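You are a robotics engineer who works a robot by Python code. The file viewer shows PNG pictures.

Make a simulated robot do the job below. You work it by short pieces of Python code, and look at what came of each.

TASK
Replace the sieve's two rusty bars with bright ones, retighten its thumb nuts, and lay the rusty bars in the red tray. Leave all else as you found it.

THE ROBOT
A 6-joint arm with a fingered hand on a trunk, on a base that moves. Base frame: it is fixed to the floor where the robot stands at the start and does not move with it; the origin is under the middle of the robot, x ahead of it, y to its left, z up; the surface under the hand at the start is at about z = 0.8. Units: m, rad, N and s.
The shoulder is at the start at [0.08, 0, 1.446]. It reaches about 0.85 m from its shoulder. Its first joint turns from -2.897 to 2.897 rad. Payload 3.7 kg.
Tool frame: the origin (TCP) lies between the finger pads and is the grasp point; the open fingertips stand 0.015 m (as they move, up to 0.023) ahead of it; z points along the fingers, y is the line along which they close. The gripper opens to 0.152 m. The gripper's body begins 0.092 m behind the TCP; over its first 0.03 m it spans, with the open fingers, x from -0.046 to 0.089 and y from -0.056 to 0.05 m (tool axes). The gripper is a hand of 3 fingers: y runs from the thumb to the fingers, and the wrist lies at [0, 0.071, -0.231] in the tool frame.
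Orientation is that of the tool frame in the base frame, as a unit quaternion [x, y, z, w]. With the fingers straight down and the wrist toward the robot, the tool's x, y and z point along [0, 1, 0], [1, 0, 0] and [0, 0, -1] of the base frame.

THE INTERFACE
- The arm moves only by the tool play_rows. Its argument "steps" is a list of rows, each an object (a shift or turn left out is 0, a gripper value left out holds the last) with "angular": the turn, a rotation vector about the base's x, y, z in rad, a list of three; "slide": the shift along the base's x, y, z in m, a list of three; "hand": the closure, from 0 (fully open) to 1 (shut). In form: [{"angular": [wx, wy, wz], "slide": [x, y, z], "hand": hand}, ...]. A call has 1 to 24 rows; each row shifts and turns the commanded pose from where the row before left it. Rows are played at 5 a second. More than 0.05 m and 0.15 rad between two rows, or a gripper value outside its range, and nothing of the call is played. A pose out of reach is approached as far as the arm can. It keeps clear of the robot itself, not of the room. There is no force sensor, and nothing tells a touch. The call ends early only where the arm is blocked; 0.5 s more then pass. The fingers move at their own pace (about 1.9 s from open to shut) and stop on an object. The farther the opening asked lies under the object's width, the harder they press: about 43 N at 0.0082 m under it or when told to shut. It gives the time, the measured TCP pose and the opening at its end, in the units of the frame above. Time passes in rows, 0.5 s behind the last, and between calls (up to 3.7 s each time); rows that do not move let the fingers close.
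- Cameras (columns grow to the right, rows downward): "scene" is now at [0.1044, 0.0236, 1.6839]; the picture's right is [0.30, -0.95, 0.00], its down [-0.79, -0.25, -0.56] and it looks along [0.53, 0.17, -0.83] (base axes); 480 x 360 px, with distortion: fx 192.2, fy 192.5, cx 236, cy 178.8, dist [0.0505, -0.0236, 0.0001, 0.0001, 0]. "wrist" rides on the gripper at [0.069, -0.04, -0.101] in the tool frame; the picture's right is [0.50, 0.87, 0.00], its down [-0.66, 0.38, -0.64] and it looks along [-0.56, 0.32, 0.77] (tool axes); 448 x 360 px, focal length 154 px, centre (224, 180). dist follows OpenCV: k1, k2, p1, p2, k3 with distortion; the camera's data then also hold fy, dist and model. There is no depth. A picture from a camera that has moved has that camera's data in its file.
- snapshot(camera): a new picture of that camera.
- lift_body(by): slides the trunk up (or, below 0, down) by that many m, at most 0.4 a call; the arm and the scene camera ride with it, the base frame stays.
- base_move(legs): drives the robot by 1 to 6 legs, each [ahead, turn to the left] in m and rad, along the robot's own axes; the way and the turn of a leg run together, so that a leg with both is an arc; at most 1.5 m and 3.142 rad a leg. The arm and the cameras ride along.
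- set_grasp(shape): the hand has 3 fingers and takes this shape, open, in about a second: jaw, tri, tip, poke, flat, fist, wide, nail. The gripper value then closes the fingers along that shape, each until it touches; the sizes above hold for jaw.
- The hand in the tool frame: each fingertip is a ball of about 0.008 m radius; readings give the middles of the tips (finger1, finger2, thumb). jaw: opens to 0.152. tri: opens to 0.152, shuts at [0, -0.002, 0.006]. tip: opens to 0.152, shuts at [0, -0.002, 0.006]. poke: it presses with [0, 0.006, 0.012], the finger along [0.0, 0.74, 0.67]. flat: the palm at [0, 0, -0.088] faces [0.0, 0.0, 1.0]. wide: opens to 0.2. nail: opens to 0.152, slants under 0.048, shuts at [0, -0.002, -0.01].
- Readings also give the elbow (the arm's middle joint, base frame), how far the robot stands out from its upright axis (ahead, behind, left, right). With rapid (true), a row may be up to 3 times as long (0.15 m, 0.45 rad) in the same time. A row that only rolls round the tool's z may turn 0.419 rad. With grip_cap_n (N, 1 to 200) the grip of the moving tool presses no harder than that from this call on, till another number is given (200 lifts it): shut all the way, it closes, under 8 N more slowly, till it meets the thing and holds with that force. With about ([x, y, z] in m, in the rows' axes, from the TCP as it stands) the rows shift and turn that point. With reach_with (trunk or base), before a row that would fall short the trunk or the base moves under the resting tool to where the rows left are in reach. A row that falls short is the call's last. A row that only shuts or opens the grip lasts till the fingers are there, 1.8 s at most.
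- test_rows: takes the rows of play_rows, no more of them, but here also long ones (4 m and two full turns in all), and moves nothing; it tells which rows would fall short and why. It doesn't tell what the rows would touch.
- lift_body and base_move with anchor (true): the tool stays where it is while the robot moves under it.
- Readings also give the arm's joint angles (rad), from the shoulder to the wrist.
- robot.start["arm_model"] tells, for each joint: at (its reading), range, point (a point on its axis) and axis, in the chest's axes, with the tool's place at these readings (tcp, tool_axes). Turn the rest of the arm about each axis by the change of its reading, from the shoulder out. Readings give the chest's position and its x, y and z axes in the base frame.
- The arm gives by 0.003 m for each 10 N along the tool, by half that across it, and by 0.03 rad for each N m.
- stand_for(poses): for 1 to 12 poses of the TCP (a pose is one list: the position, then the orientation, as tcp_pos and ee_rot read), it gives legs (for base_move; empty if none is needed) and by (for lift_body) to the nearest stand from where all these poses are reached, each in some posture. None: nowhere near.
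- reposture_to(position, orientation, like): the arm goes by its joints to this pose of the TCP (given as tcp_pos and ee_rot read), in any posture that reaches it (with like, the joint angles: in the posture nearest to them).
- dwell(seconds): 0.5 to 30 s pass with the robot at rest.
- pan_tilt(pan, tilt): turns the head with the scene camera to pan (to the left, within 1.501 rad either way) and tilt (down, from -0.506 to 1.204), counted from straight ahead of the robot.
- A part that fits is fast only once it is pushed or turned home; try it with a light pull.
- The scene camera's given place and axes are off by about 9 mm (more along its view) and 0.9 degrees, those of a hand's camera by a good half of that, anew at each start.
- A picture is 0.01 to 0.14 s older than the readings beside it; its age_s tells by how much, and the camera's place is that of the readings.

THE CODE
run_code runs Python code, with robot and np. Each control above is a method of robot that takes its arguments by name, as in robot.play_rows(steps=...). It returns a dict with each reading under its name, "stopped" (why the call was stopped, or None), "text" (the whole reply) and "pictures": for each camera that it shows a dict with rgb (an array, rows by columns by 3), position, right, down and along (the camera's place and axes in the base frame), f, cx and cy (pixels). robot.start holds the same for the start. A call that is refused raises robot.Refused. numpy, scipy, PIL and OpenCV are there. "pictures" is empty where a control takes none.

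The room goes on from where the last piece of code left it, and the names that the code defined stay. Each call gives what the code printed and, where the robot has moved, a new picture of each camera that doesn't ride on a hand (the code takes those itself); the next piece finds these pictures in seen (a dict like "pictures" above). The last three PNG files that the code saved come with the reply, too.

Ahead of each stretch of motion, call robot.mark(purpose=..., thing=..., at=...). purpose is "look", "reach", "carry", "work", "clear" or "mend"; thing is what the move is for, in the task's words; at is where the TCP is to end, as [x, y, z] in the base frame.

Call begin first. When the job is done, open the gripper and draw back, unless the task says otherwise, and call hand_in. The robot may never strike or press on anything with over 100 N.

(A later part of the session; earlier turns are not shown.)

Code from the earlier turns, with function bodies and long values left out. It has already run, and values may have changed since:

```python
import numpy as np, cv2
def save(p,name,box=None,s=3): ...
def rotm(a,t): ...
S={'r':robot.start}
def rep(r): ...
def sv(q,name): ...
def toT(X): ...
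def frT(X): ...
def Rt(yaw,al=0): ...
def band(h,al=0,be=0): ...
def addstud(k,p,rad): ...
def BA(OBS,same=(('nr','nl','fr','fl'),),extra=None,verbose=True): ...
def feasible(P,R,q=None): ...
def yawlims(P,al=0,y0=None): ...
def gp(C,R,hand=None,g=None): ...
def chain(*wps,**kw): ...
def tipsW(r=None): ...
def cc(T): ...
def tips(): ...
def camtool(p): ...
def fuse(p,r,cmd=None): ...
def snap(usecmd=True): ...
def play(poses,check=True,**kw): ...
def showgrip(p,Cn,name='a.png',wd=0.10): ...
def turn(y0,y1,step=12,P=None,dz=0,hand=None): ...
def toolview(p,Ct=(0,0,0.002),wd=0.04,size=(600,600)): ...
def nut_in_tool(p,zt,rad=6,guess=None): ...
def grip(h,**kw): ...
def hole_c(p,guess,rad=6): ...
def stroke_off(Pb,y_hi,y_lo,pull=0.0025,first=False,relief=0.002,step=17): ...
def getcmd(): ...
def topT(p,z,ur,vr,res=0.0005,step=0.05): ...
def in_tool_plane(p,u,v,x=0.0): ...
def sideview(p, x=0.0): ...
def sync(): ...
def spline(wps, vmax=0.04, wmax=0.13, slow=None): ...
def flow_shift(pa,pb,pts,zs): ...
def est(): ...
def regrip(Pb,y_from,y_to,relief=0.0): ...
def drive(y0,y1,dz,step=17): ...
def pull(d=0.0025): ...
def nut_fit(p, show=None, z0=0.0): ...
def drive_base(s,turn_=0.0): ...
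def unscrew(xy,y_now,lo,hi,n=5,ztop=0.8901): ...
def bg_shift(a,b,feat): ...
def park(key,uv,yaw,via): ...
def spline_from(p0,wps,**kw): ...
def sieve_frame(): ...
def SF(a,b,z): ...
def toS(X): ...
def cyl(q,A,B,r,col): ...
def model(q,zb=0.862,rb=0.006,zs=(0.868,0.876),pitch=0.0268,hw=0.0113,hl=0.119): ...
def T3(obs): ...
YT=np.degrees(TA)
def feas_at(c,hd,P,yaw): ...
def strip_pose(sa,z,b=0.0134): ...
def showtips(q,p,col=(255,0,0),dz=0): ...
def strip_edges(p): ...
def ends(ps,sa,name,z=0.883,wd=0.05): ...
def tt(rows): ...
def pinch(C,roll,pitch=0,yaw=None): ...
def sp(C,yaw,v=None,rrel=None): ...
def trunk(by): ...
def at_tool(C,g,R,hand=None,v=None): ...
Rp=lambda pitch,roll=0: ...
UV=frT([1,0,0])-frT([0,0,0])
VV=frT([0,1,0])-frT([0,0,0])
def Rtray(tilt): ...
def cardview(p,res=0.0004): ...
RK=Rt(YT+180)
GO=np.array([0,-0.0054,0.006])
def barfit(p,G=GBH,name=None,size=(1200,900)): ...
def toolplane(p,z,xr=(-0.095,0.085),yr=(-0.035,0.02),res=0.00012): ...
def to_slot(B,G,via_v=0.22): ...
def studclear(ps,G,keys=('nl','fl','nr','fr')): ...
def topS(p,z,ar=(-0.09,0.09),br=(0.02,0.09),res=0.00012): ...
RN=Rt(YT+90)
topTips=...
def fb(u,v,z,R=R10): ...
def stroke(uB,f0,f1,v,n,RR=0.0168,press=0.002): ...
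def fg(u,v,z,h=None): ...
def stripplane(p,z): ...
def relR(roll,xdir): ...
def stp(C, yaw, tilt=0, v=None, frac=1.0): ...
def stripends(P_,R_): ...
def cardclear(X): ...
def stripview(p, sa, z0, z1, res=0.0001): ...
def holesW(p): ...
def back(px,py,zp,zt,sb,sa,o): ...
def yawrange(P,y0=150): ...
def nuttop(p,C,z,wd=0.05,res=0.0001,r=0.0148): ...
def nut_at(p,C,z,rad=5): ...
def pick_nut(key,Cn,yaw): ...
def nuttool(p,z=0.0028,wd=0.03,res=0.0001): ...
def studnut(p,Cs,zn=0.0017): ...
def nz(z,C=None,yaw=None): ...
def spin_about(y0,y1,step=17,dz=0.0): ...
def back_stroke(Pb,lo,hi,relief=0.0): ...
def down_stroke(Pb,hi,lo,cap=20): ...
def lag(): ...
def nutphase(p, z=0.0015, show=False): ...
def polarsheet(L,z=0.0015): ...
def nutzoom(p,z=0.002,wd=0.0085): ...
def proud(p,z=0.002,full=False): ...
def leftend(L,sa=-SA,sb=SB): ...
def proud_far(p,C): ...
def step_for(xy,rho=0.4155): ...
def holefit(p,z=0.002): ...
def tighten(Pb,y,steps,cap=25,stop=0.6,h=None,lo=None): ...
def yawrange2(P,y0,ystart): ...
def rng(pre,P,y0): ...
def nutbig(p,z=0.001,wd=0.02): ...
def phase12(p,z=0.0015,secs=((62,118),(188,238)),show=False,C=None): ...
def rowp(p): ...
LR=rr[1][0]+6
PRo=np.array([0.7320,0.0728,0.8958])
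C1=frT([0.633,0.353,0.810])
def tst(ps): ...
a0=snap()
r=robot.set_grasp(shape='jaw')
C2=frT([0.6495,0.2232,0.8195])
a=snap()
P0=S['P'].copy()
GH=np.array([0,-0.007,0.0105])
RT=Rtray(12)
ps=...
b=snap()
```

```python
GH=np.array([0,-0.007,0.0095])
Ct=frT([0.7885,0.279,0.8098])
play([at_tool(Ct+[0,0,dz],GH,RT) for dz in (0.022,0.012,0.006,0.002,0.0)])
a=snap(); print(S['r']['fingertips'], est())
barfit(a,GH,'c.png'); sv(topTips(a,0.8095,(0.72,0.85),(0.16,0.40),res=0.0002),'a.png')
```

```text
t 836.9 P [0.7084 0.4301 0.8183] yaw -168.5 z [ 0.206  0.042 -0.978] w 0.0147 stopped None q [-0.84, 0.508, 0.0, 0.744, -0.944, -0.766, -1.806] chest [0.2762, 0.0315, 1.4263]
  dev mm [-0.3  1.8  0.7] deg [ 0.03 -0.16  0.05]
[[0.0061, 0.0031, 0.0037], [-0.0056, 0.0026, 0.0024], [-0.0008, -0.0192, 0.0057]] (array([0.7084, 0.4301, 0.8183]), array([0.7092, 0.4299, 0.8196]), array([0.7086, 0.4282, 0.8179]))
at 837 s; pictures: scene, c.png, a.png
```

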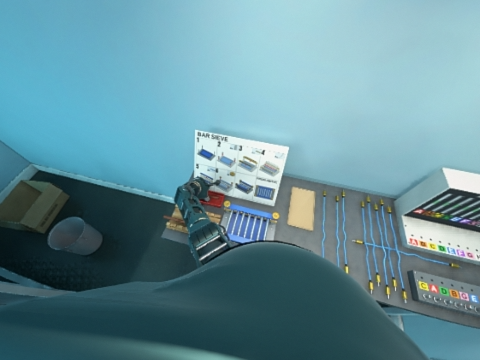

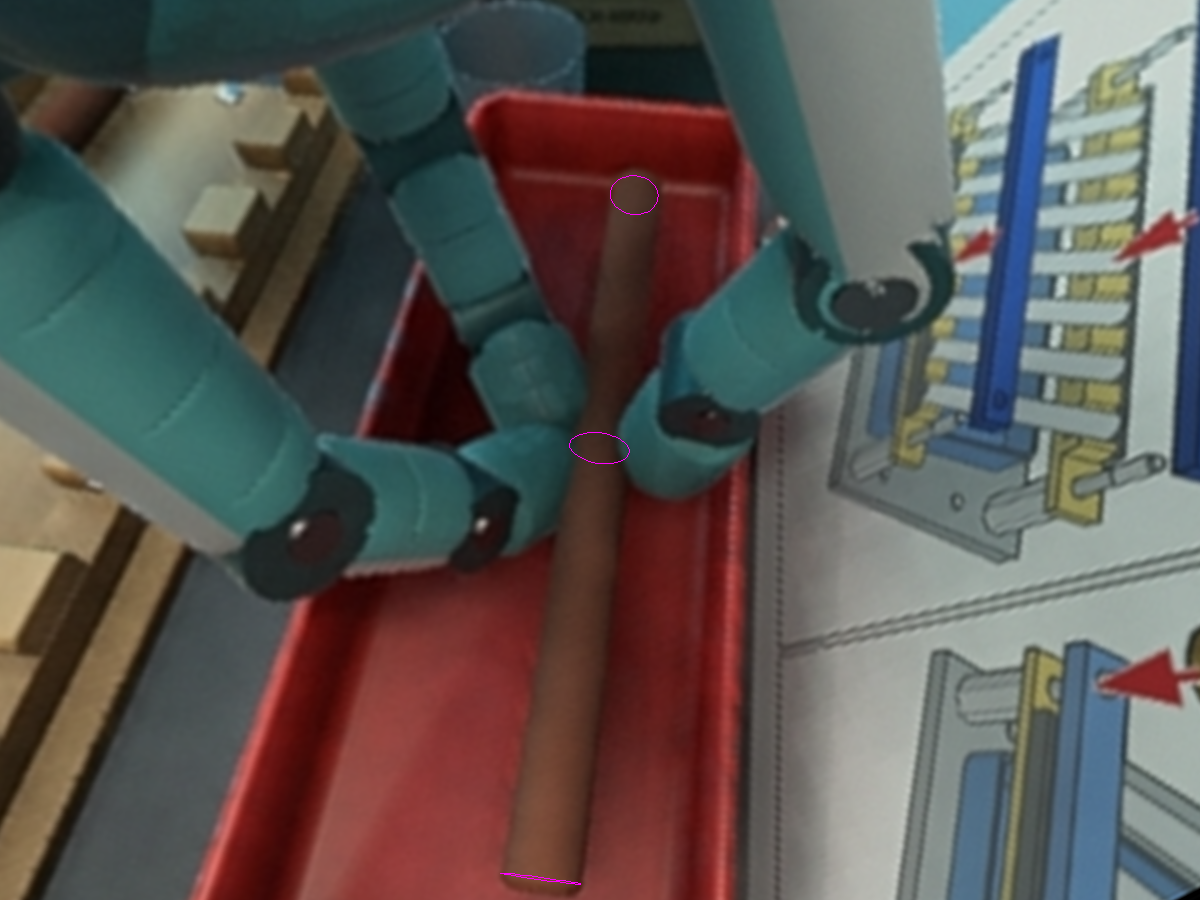

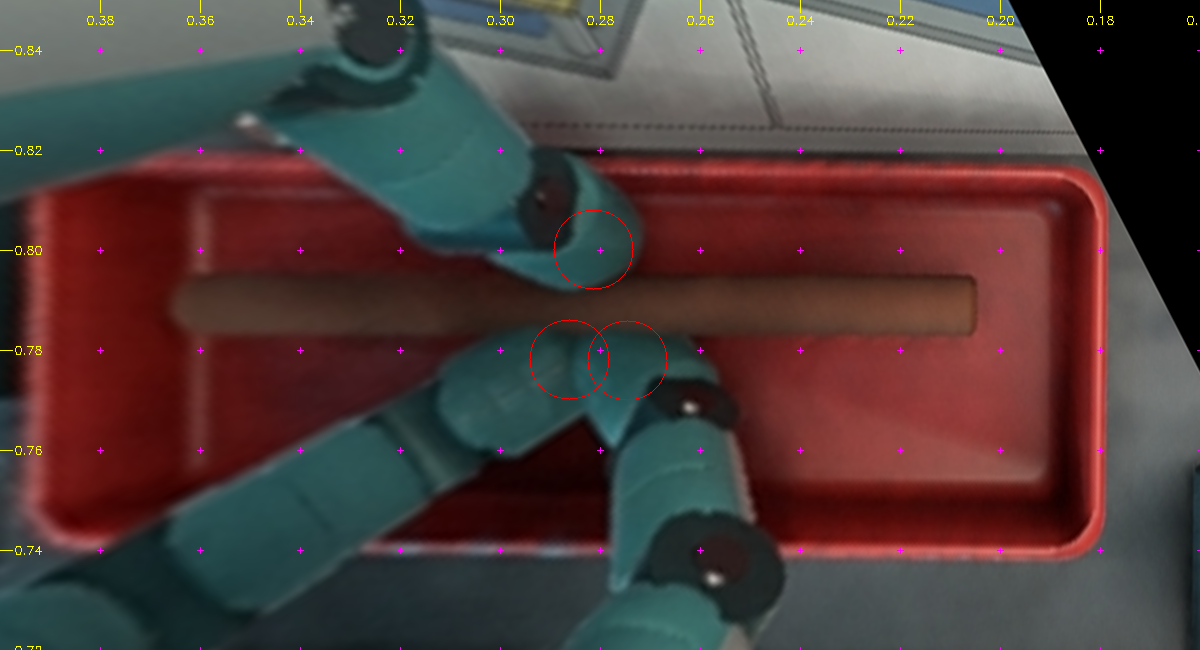

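```python
robot.mark(purpose='clear',thing='rusty bar',at=(S['P']+[0,0,0.035]).tolist())
P0=S['P'].copy()
play([(P0,RT,0.85)]+[(P0+[0,0,dz]-UV*du,RT,None) for dz,du in ((0.004,0),(0.012,0),(0.024,0.002),(0.036,0.008))])
a=snap()
robot.mark(purpose='reach',thing='rusty bar',at=at_tool(C1+[0,0,0.0036],GO,RK)[0].tolist())
play(spline([(frT([0.71,0.315,0.868]),Rtray(5),0.82),at_tool(C1+[0,0,0.042],GO,RK,0.82,0.025)],vmax=0.035))
b=snap(); print(S['r']['fingertips'])
sv(topTips(a,0.8095,(0.72,0.85),(0.16,0.40),res=0.0002),'a.png')
sv(topTips(b,0.810,(0.58,0.71),(0.25,0.45),res=0.00016),'c.png'); save(b,'b.png',s=2.5)
```

```text
t 839.6 P [0.6995 0.4275 0.8541] yaw -168.5 z [ 0.206  0.042 -0.978] w 0.023 stopped None q [-0.853, 0.424, 0.0, 1.035, -0.805, -0.911, -2.007] chest [0.2761, 0.0313, 1.4263]
  dev mm [-1.4  0.8  0.5] deg [ 0.03 -0.16  0.05]
t 841.3 P [0.5464 0.4721 0.8588] yaw -168.6 z [ 0.004 -0.001 -1.   ] w 0.0281 stopped None q [-1.136, 0.419, 0.0, 1.141, -0.644, -1.26, -1.946] chest [0.276, 0.0313, 1.4263]
  dev mm [1.4 1.5 0.8] deg [-0.06 -0.25 -0.01]
[[0.0197, 0.011, 0.0065], [-0.0193, 0.0107, 0.0062], [-0.0003, -0.0218, 0.0069]]
at 841 s; pictures: scene, a.png, c.png, b.png
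```

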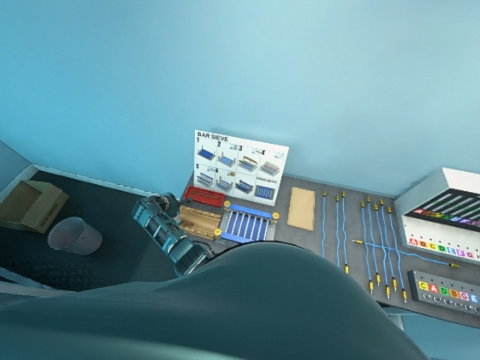

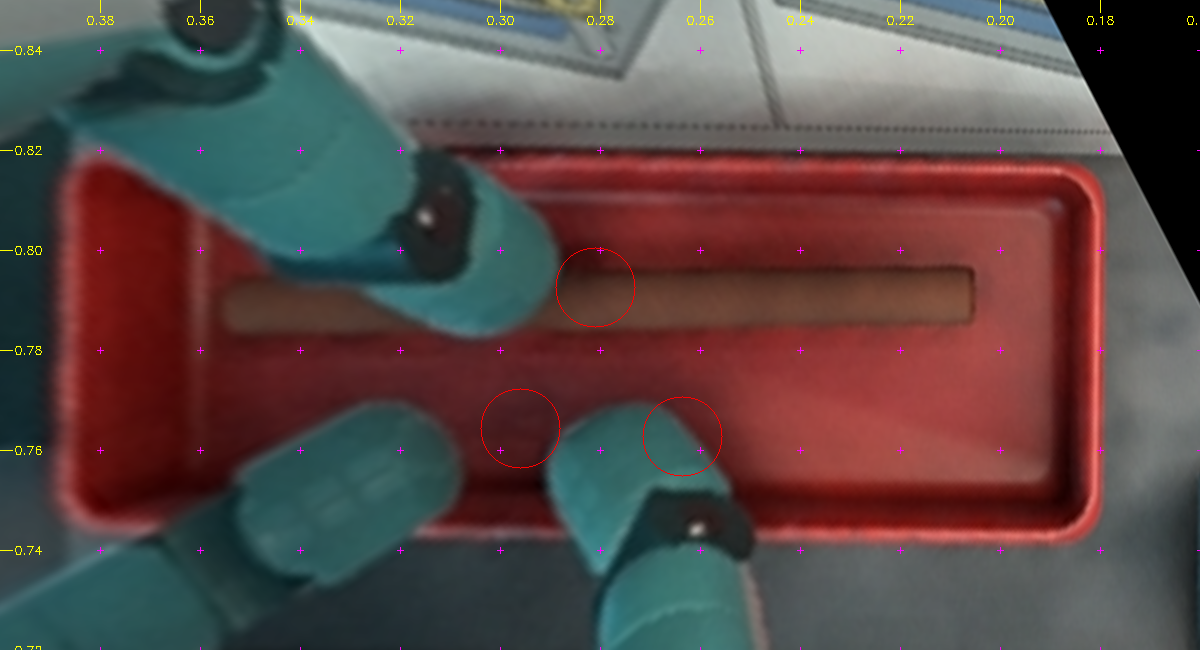

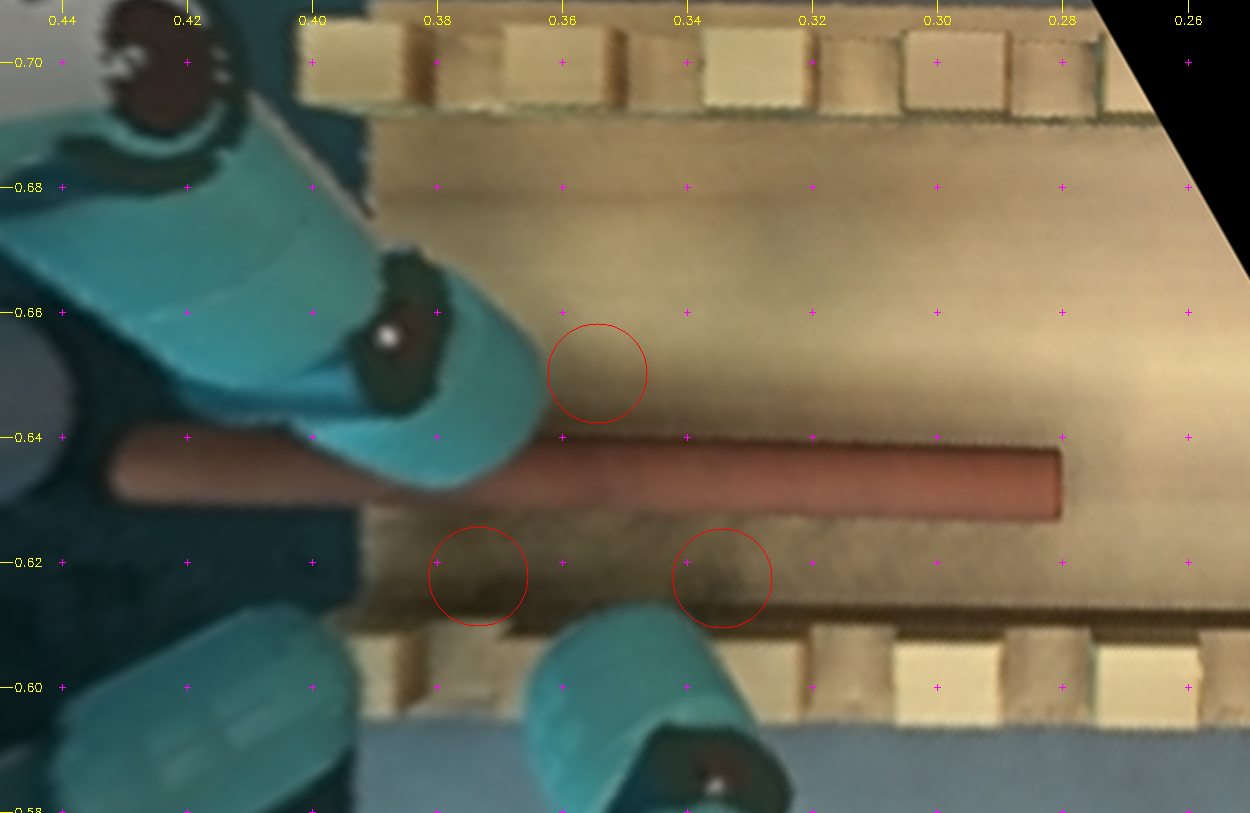

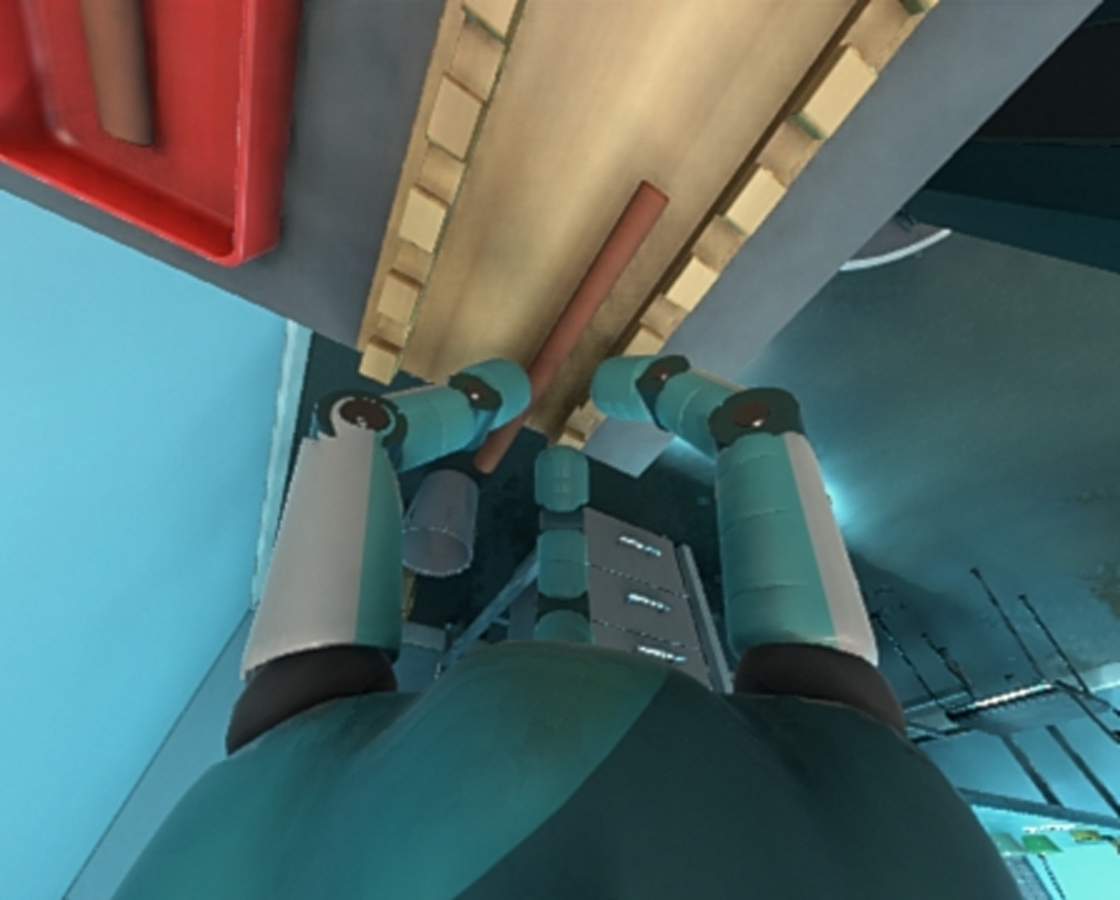

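```python
R1=Rt(YT+180-1.2); C1g=frT([0.6370,0.3555,0.810])
play([at_tool(C1g+[0,0,dz],GO,R1) for dz in (0.028,0.017,0.010,0.006,0.0036)])
a=snap(); print(S['r']['fingertips'],est(),tipsW())
barfit(a,np.array([0,-0.0054,0.0096]),'c.png'); sv(topTips(a,0.810,(0.58,0.71),(0.25,0.45),res=0.00016),'a.png')
```

```text
t 842.7 P [0.5508 0.4757 0.8232] yaw -169.9 z [ 0.004  0.002 -1.   ] w 0.0265 stopped None q [-1.129, 0.48, 0.0, 0.892, -0.695, -1.119, -1.806] chest [0.2757, 0.0317, 1.425]
  dev mm [2.4 1.7 3.6] deg [ 0.1  -0.23 -0.12]
[[0.0171, 0.0097, 0.006], [-0.0184, 0.0095, 0.0067], [-0.0003, -0.0218, 0.0069]] (array([0.5508, 0.4757, 0.8232]), array([0.5511, 0.4763, 0.8222]), array([0.5482, 0.4737, 0.8205])) [[0.5443 0.4572 0.8171]
 [0.5382 0.4922 0.8165]
 [0.5722 0.4798 0.8164]]
at 843 s; pictures: scene, c.png, a.png
```

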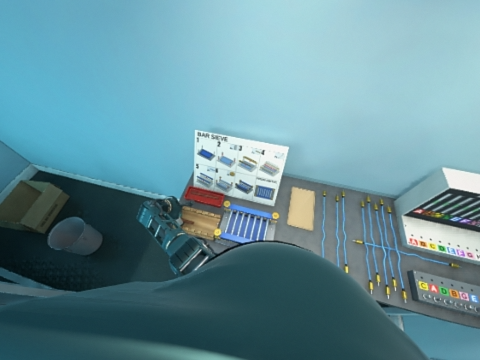

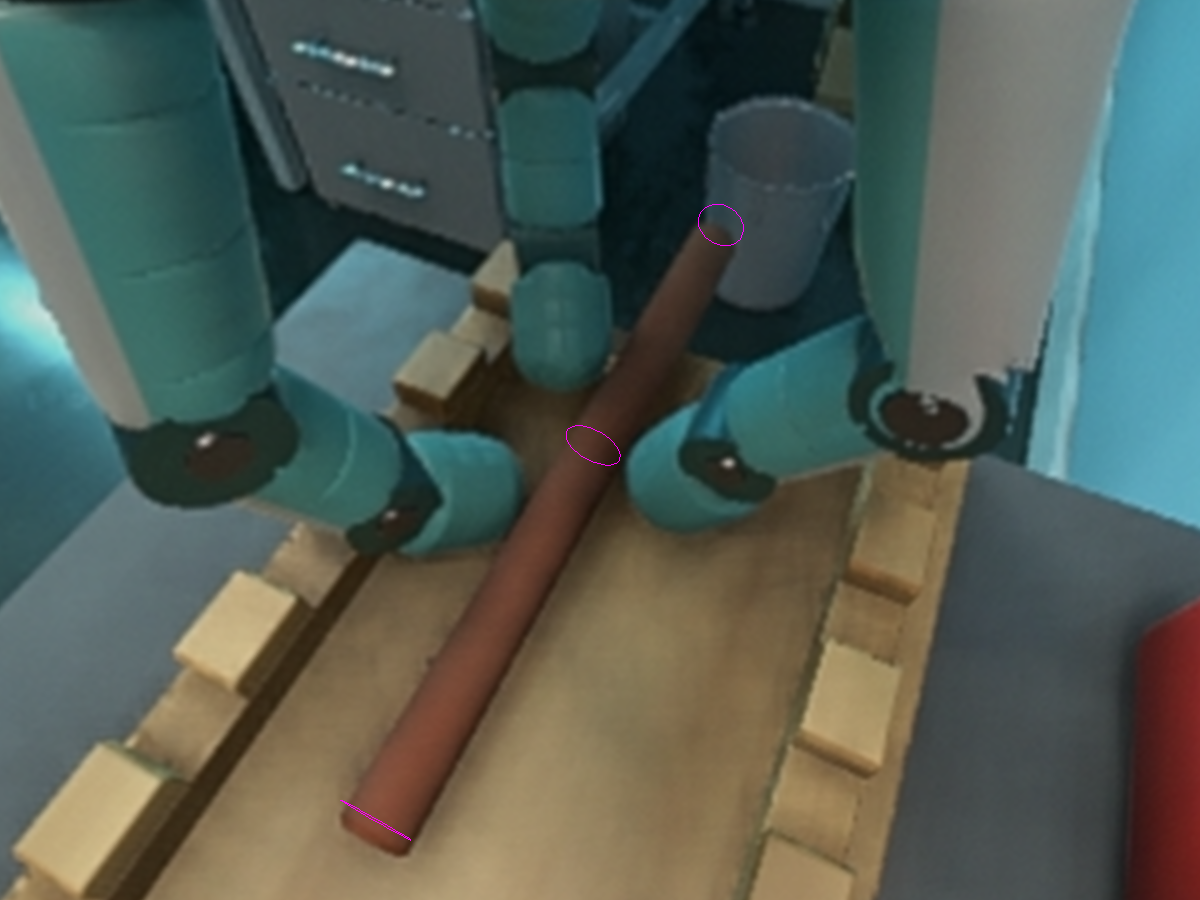

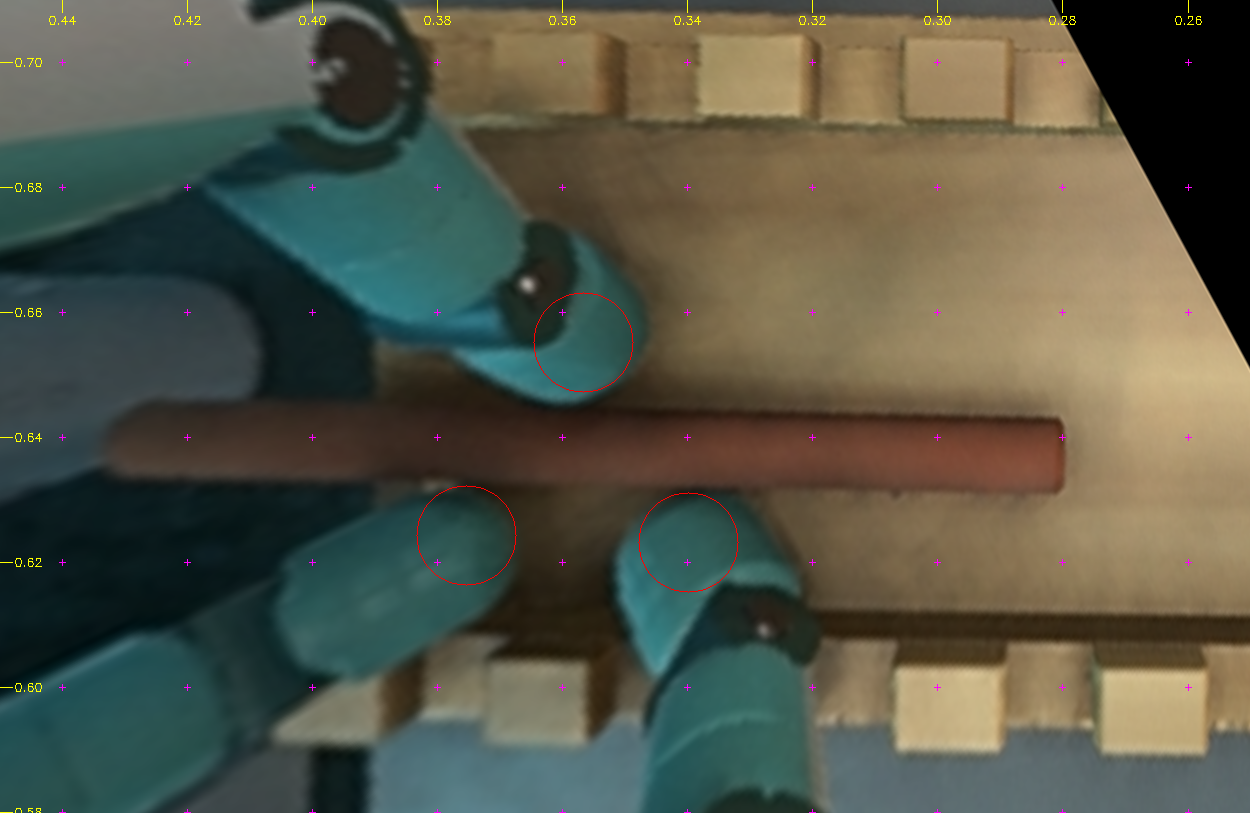

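```python
C1g=frT([0.6432,0.3558,0.810])
play([at_tool(frT([0.6402,0.3557,0.810])+[0,0,0.0042],GO,R1),at_tool(C1g+[0,0,0.0036],GO,R1)])
a=snap(); print(S['r']['fingertips'],est(),tipsW())
barfit(a,np.array([0,-0.0054,0.0105]),'c.png'); sv(topTips(a,0.810,(0.58,0.71),(0.25,0.45),res=0.00016),'a.png')
```

```text
t 843.7 P [0.5535 0.4777 0.8227] yaw -169.8 z [ 0.003  0.    -1.   ] w 0.0275 stopped None q [-1.122, 0.492, 0.0, 0.869, -0.693, -1.107, -1.806] chest [0.2733, 0.0316, 1.4248]
  dev mm [-0.9  2.2  3.1] deg [ 0.01 -0.16 -0.03]
[[0.0202, 0.0117, 0.0061], [-0.0198, 0.0117, 0.006], [-0.0003, -0.0218, 0.0069]] (array([0.5535, 0.4777, 0.8227]), array([0.5518, 0.4778, 0.8216]), array([0.5545, 0.4761, 0.8203])) [[0.5456 0.4557 0.8166]
 [0.5385 0.4951 0.8167]
 [0.5749 0.4819 0.8159]]
at 844 s; pictures: scene, c.png, a.png
```

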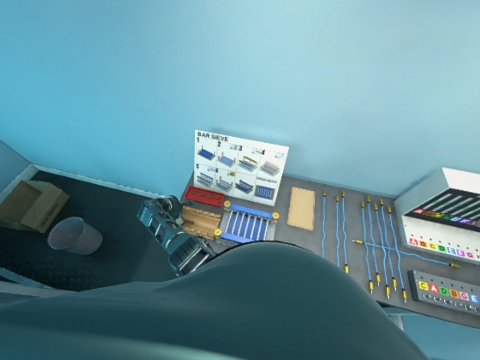

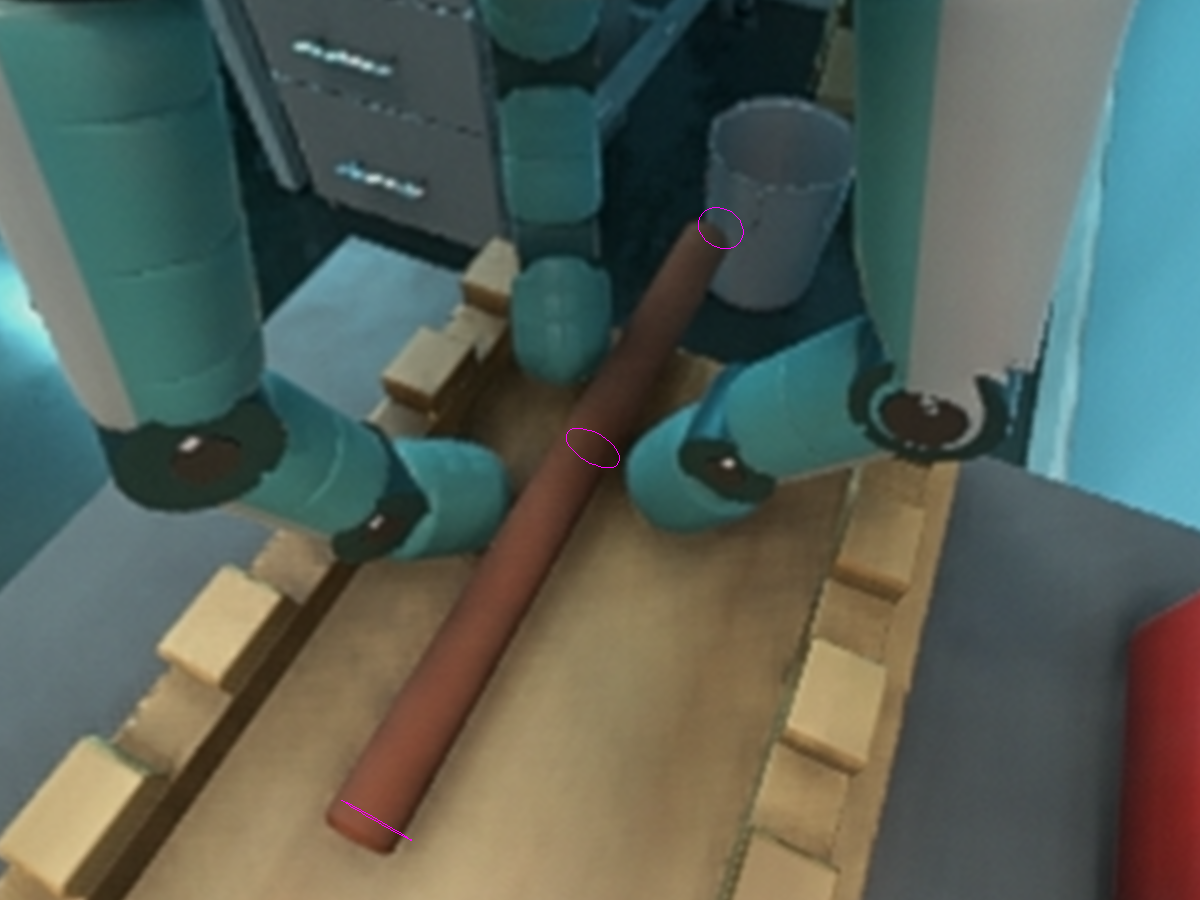

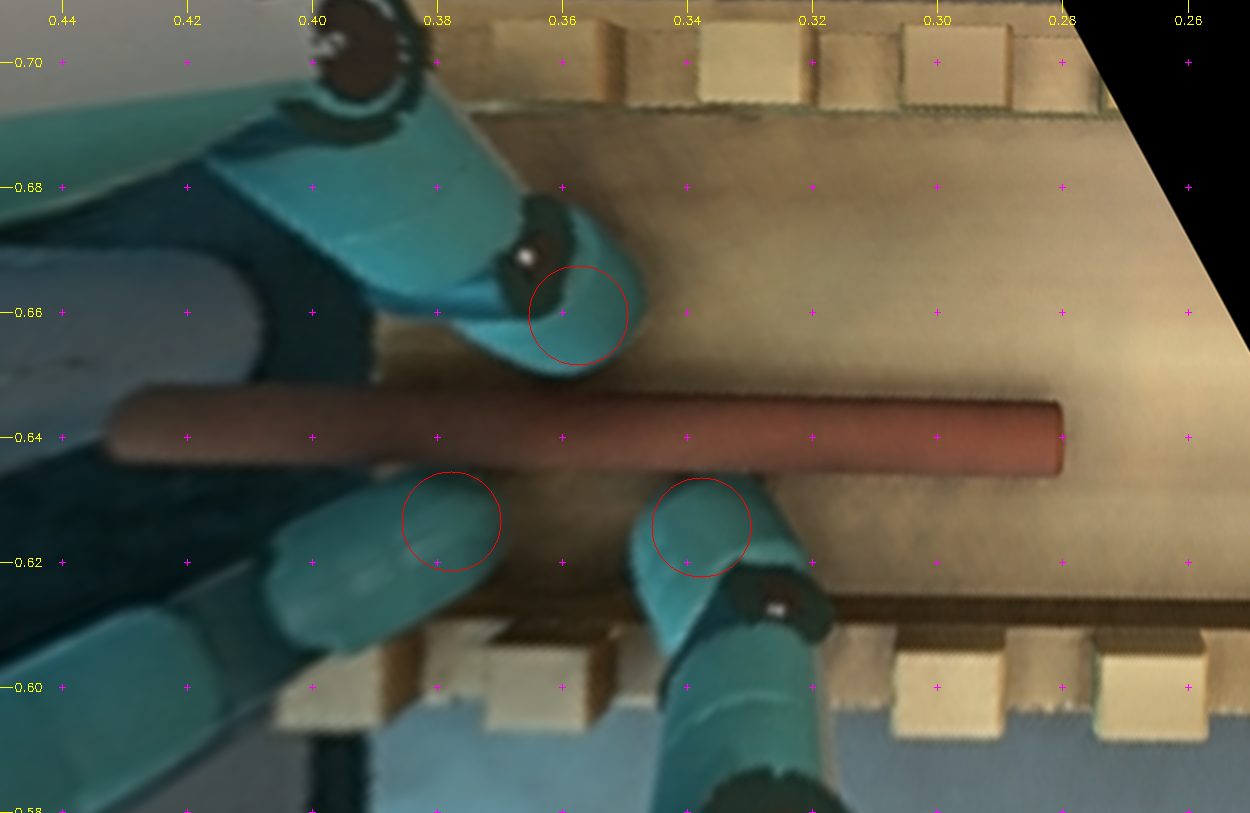

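```python
grip(1.0,grip_cap_n=22); print(S['r']['fingertips'])
robot.mark(purpose='carry',thing='rusty bar',at=at_tool(frT([0.772,0.279,0.812]),GH,Rtray(6))[0].tolist())
P0=S['P'].copy()
play([(P0+[0,0,dz],R1,None) for dz in np.cumsum([0.0005,0.001,0.0017,0.0026,0.004,0.006,0.008])]); print(S['r']['fingertips'])
b=snap(); barfit(b,np.array([0,-0.007,0.012]),'c.png')
```

```text
t 844.8 P [0.5538 0.4767 0.822 ] yaw -169.9 z [ 0.001  0.002 -1.   ] w 0.0113 stopped None q [-1.121, 0.49, 0.0, 0.876, -0.693, -1.108, -1.808] chest [0.2735, 0.0318, 1.4248]
  dev mm [-0.6  1.2  2.4] deg [ 0.09 -0.07 -0.12]
[[0.0107, 0.006, 0.0073], [-0.0111, 0.0073, 0.0073], [0.0003, -0.0176, 0.0068]]
t 846.7 P [0.5546 0.4754 0.8431] yaw -170.0 z [ 0.003  0.    -1.   ] w 0.0099 stopped None q [-1.121, 0.459, 0.0, 1.016, -0.663, -1.194, -1.885] chest [0.2761, 0.0311, 1.4246]
  dev mm [ 0.2 -0.1 -0.3] deg [ 0.01 -0.16 -0.28]
[[0.0063, 0.0028, 0.0053], [-0.0059, 0.0034, 0.0055], [-0.0004, -0.0164, 0.006]]
at 847 s; pictures: scene, c.png
```

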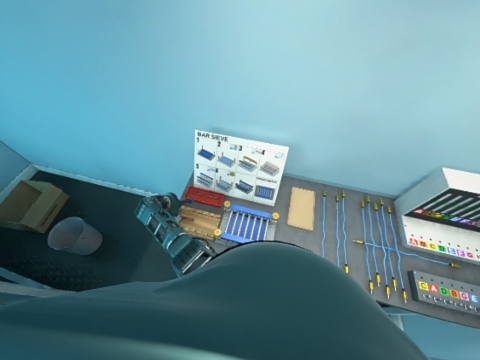

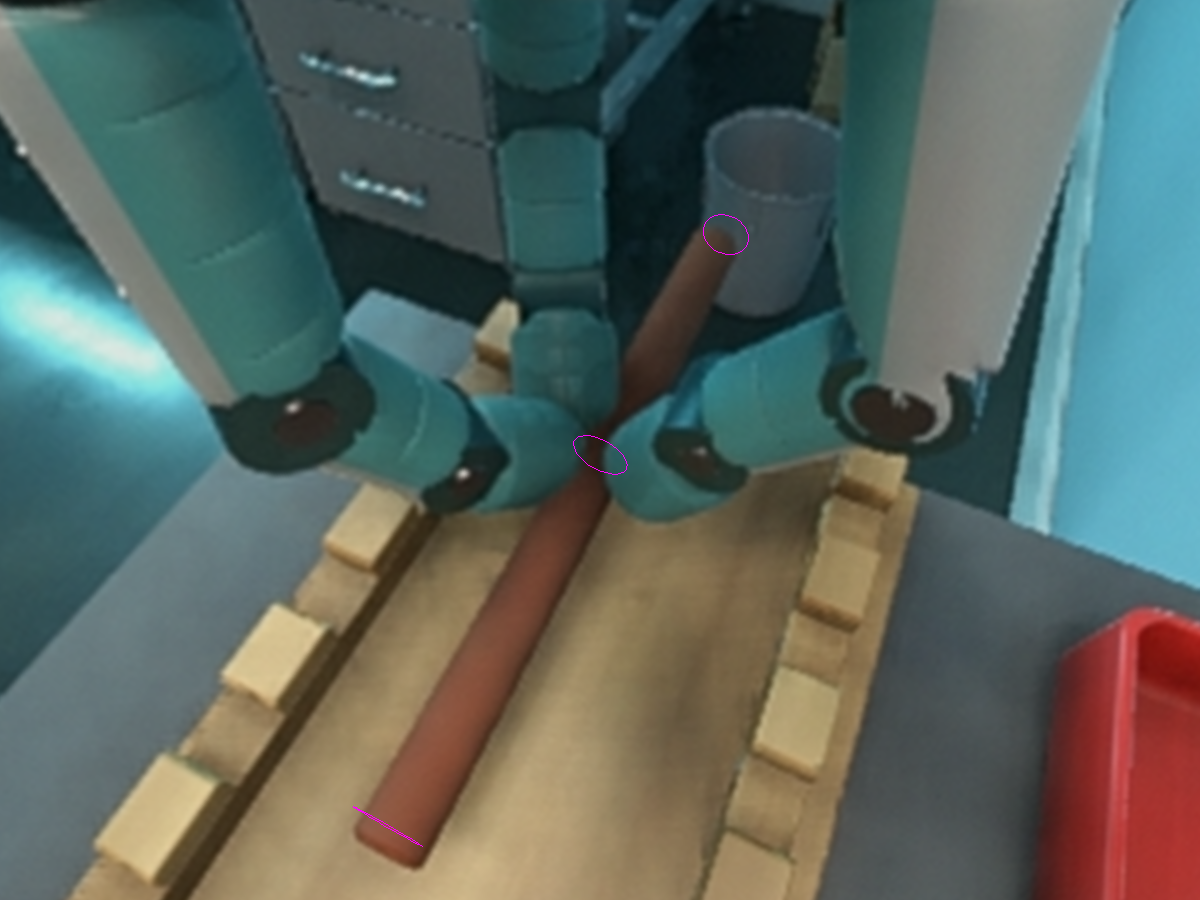

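```python
GH1=np.array([0.003,-0.0065,0.013]); RT2=Rtray(6)
ps=spline([at_tool(frT([0.665,0.325,0.838]),GH1,rotm(VV,np.radians(-1))@Rt(YT+179.3),None,0.012),at_tool(frT([0.735,0.286,0.840]),GH1,Rtray(4),None,0.018),at_tool(frT([0.772,0.280,0.836]),GH1,RT2,None,0.010)])
print(len(ps)); play(ps); print(S['r']['fingertips'])
b=snap(); barfit(b,GH1,'c.png'); sv(topTips(b,0.8095,(0.72,0.85),(0.16,0.40),res=0.0002),'a.png')
```

```text
12
t 849.5 P [0.6929 0.4291 0.8479] yaw -168.9 z [ 0.102  0.02  -0.995] w 0.0099 stopped None q [-0.831, 0.478, 0.0, 0.969, -0.682, -0.939, -2.084] chest [0.2764, 0.0313, 1.4247]
  dev mm [ 0.2 -0.1 -0.3] deg [-0.02  0.05 -0.41]
[[0.0063, 0.0028, 0.0053], [-0.0059, 0.0034, 0.0055], [-0.0004, -0.0164, 0.006]]
at 850 s; pictures: scene, c.png, a.png
```

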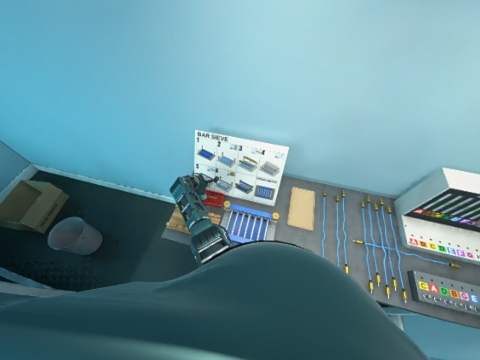

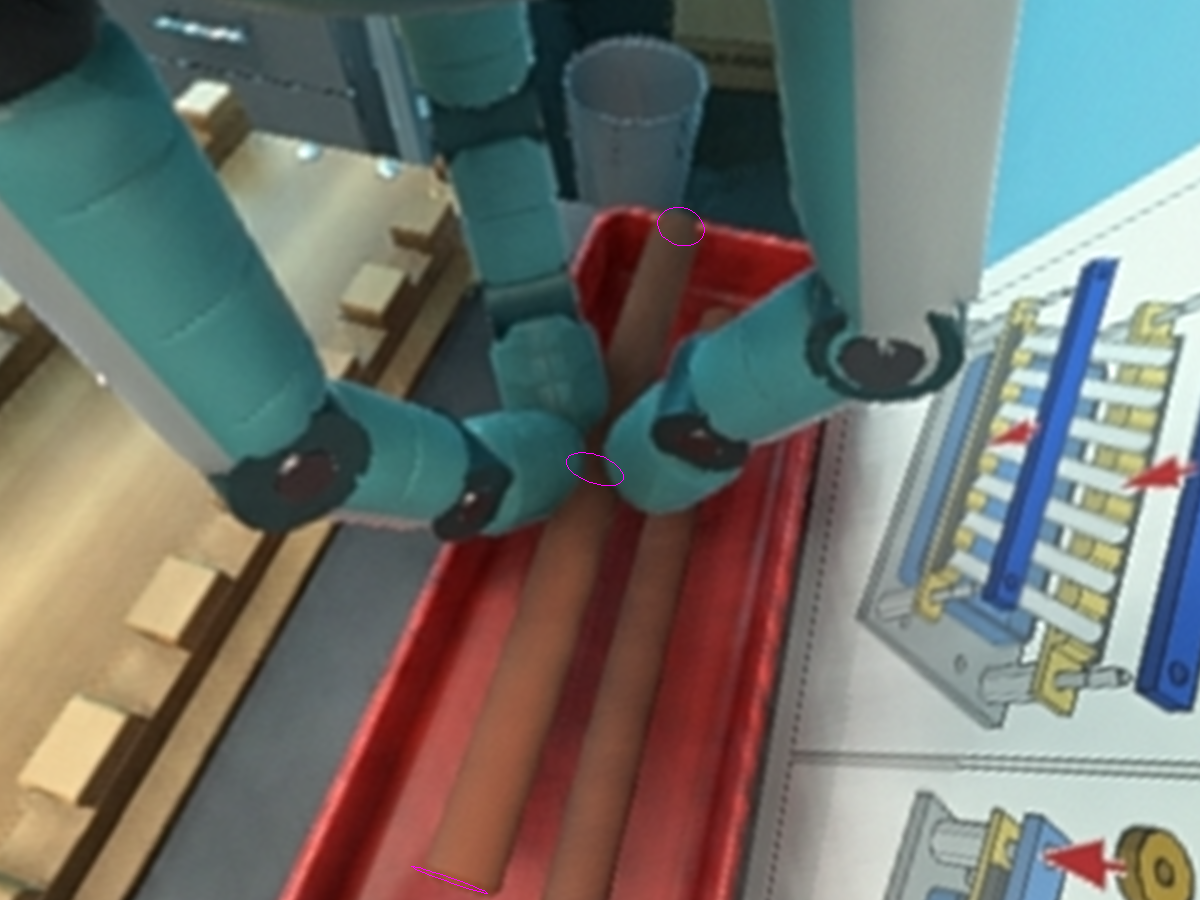

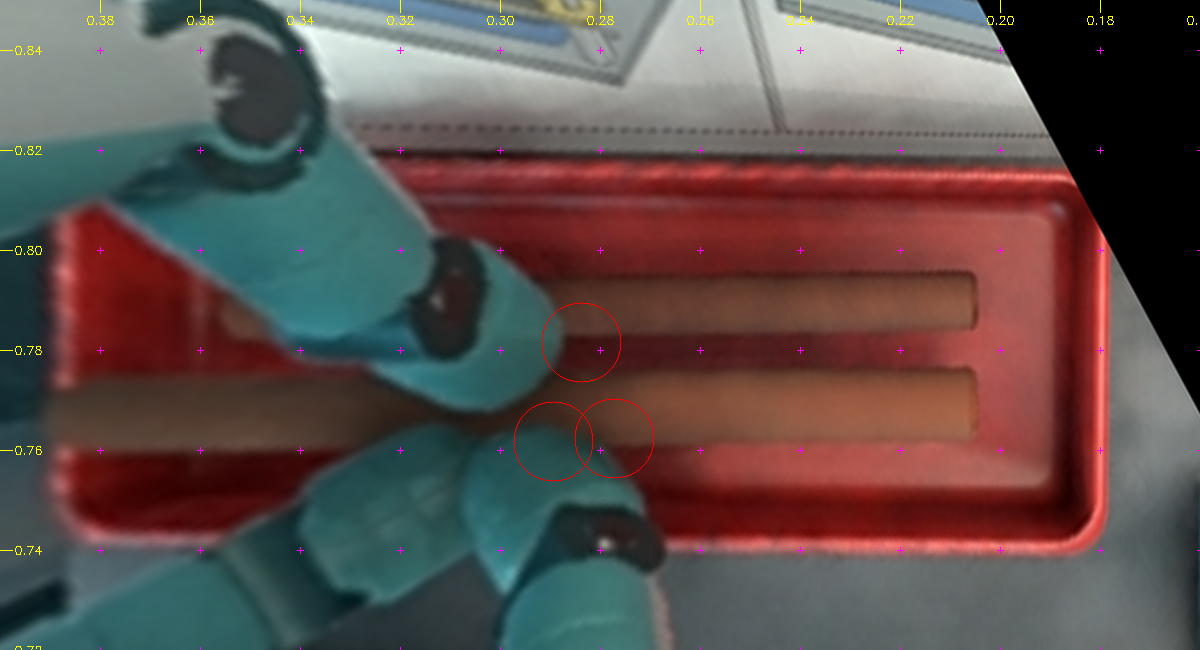

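```python
Ct=frT([0.7735,0.280,0.8108])
play([at_tool(Ct+[0,0,dz]-UV*du,GH1,RT2) for dz,du in ((0.015,0.001),(0.008,0.001),(0.004,0.0005),(0.0015,0),(0.0,0))])
a=snap(); print(S['r']['fingertips'],est())
sv(topTips(a,0.8095,(0.72,0.85),(0.16,0.40),res=0.0002),'a.png'); barfit(a,GH1,'c.png')
```

```text
t 850.9 P [0.696  0.4313 0.8292] yaw -168.9 z [ 0.112  0.027 -0.993] w 0.01 stopped None q [-0.829, 0.52, 0.0, 0.801, -0.756, -0.841, -1.974] chest [0.2742, 0.0302, 1.4267]
  dev mm [1.8 1.8 6.2] deg [ 0.37 -0.56 -0.31]
[[0.0066, 0.0041, 0.0053], [-0.0058, 0.0043, 0.0063], [-0.0001, -0.0175, 0.0062]] (array([0.696 , 0.4313, 0.8292]), array([0.6961, 0.4309, 0.829 ]), array([0.6937, 0.4298, 0.8236]))
at 851 s; pictures: scene, a.png, c.png
```

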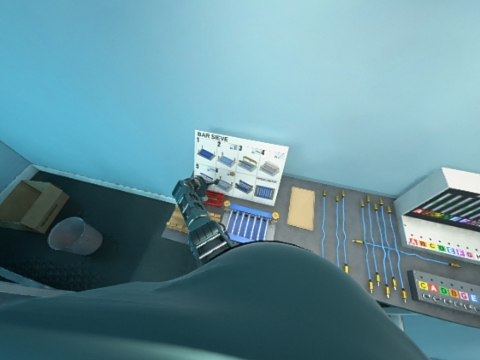

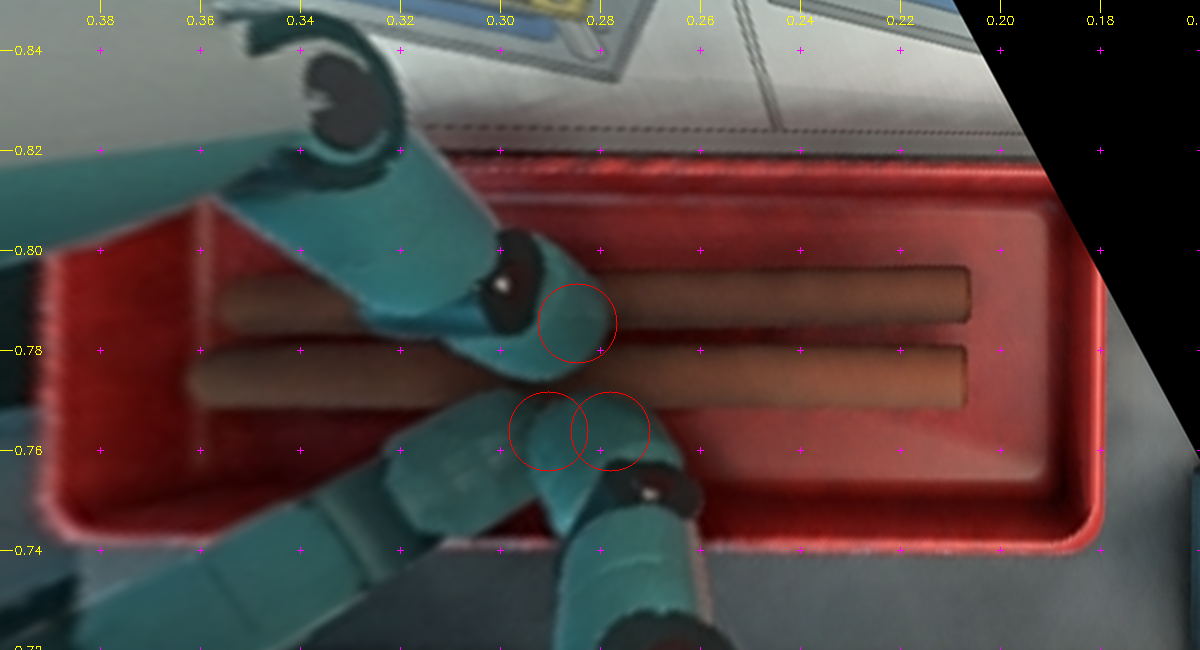

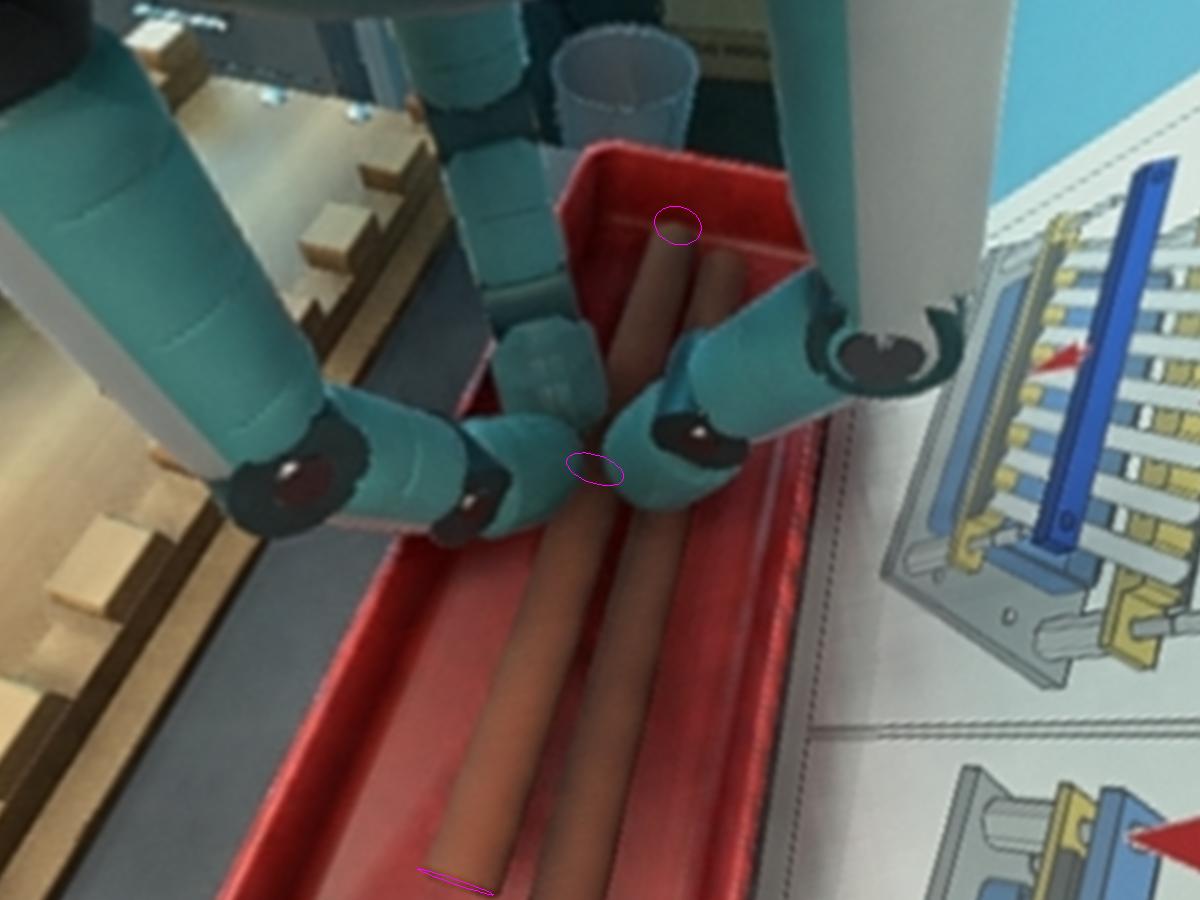

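```python
robot.mark(purpose='clear',thing='rusty bar',at=frT([0.66,0.29,0.96]).tolist())
P0=S['P']+[0,0,0.0045]+UV*0.002
play([(P0,RT2,None),(P0,RT2,0.87)]+[(P0+[0,0,dz]-UV*du,RT2,None) for dz,du in ((0.004,0),(0.012,0),(0.024,0.002),(0.040,0.008))])
a=snap(); print(S['r']['fingertips'])
sv(topTips(a,0.8095,(0.72,0.85),(0.16,0.40),res=0.0002),'a.png'); save(a,'b.png',s=2.5)
```

```text
t 853.1 P [0.6883 0.4288 0.8692] yaw -168.9 z [ 0.1    0.021 -0.995] w 0.0211 stopped None q [-0.838, 0.443, 0.0, 1.103, -0.644, -1.023, -2.152] chest [0.2746, 0.0308, 1.4251]
  dev mm [-0.   0.5  1.7] deg [ 0.05  0.14 -0.32]
[[0.0163, 0.0087, 0.0062], [-0.0156, 0.0093, 0.0059], [0.0, -0.018, 0.0062]]
at 853 s; pictures: scene, a.png, b.png
```

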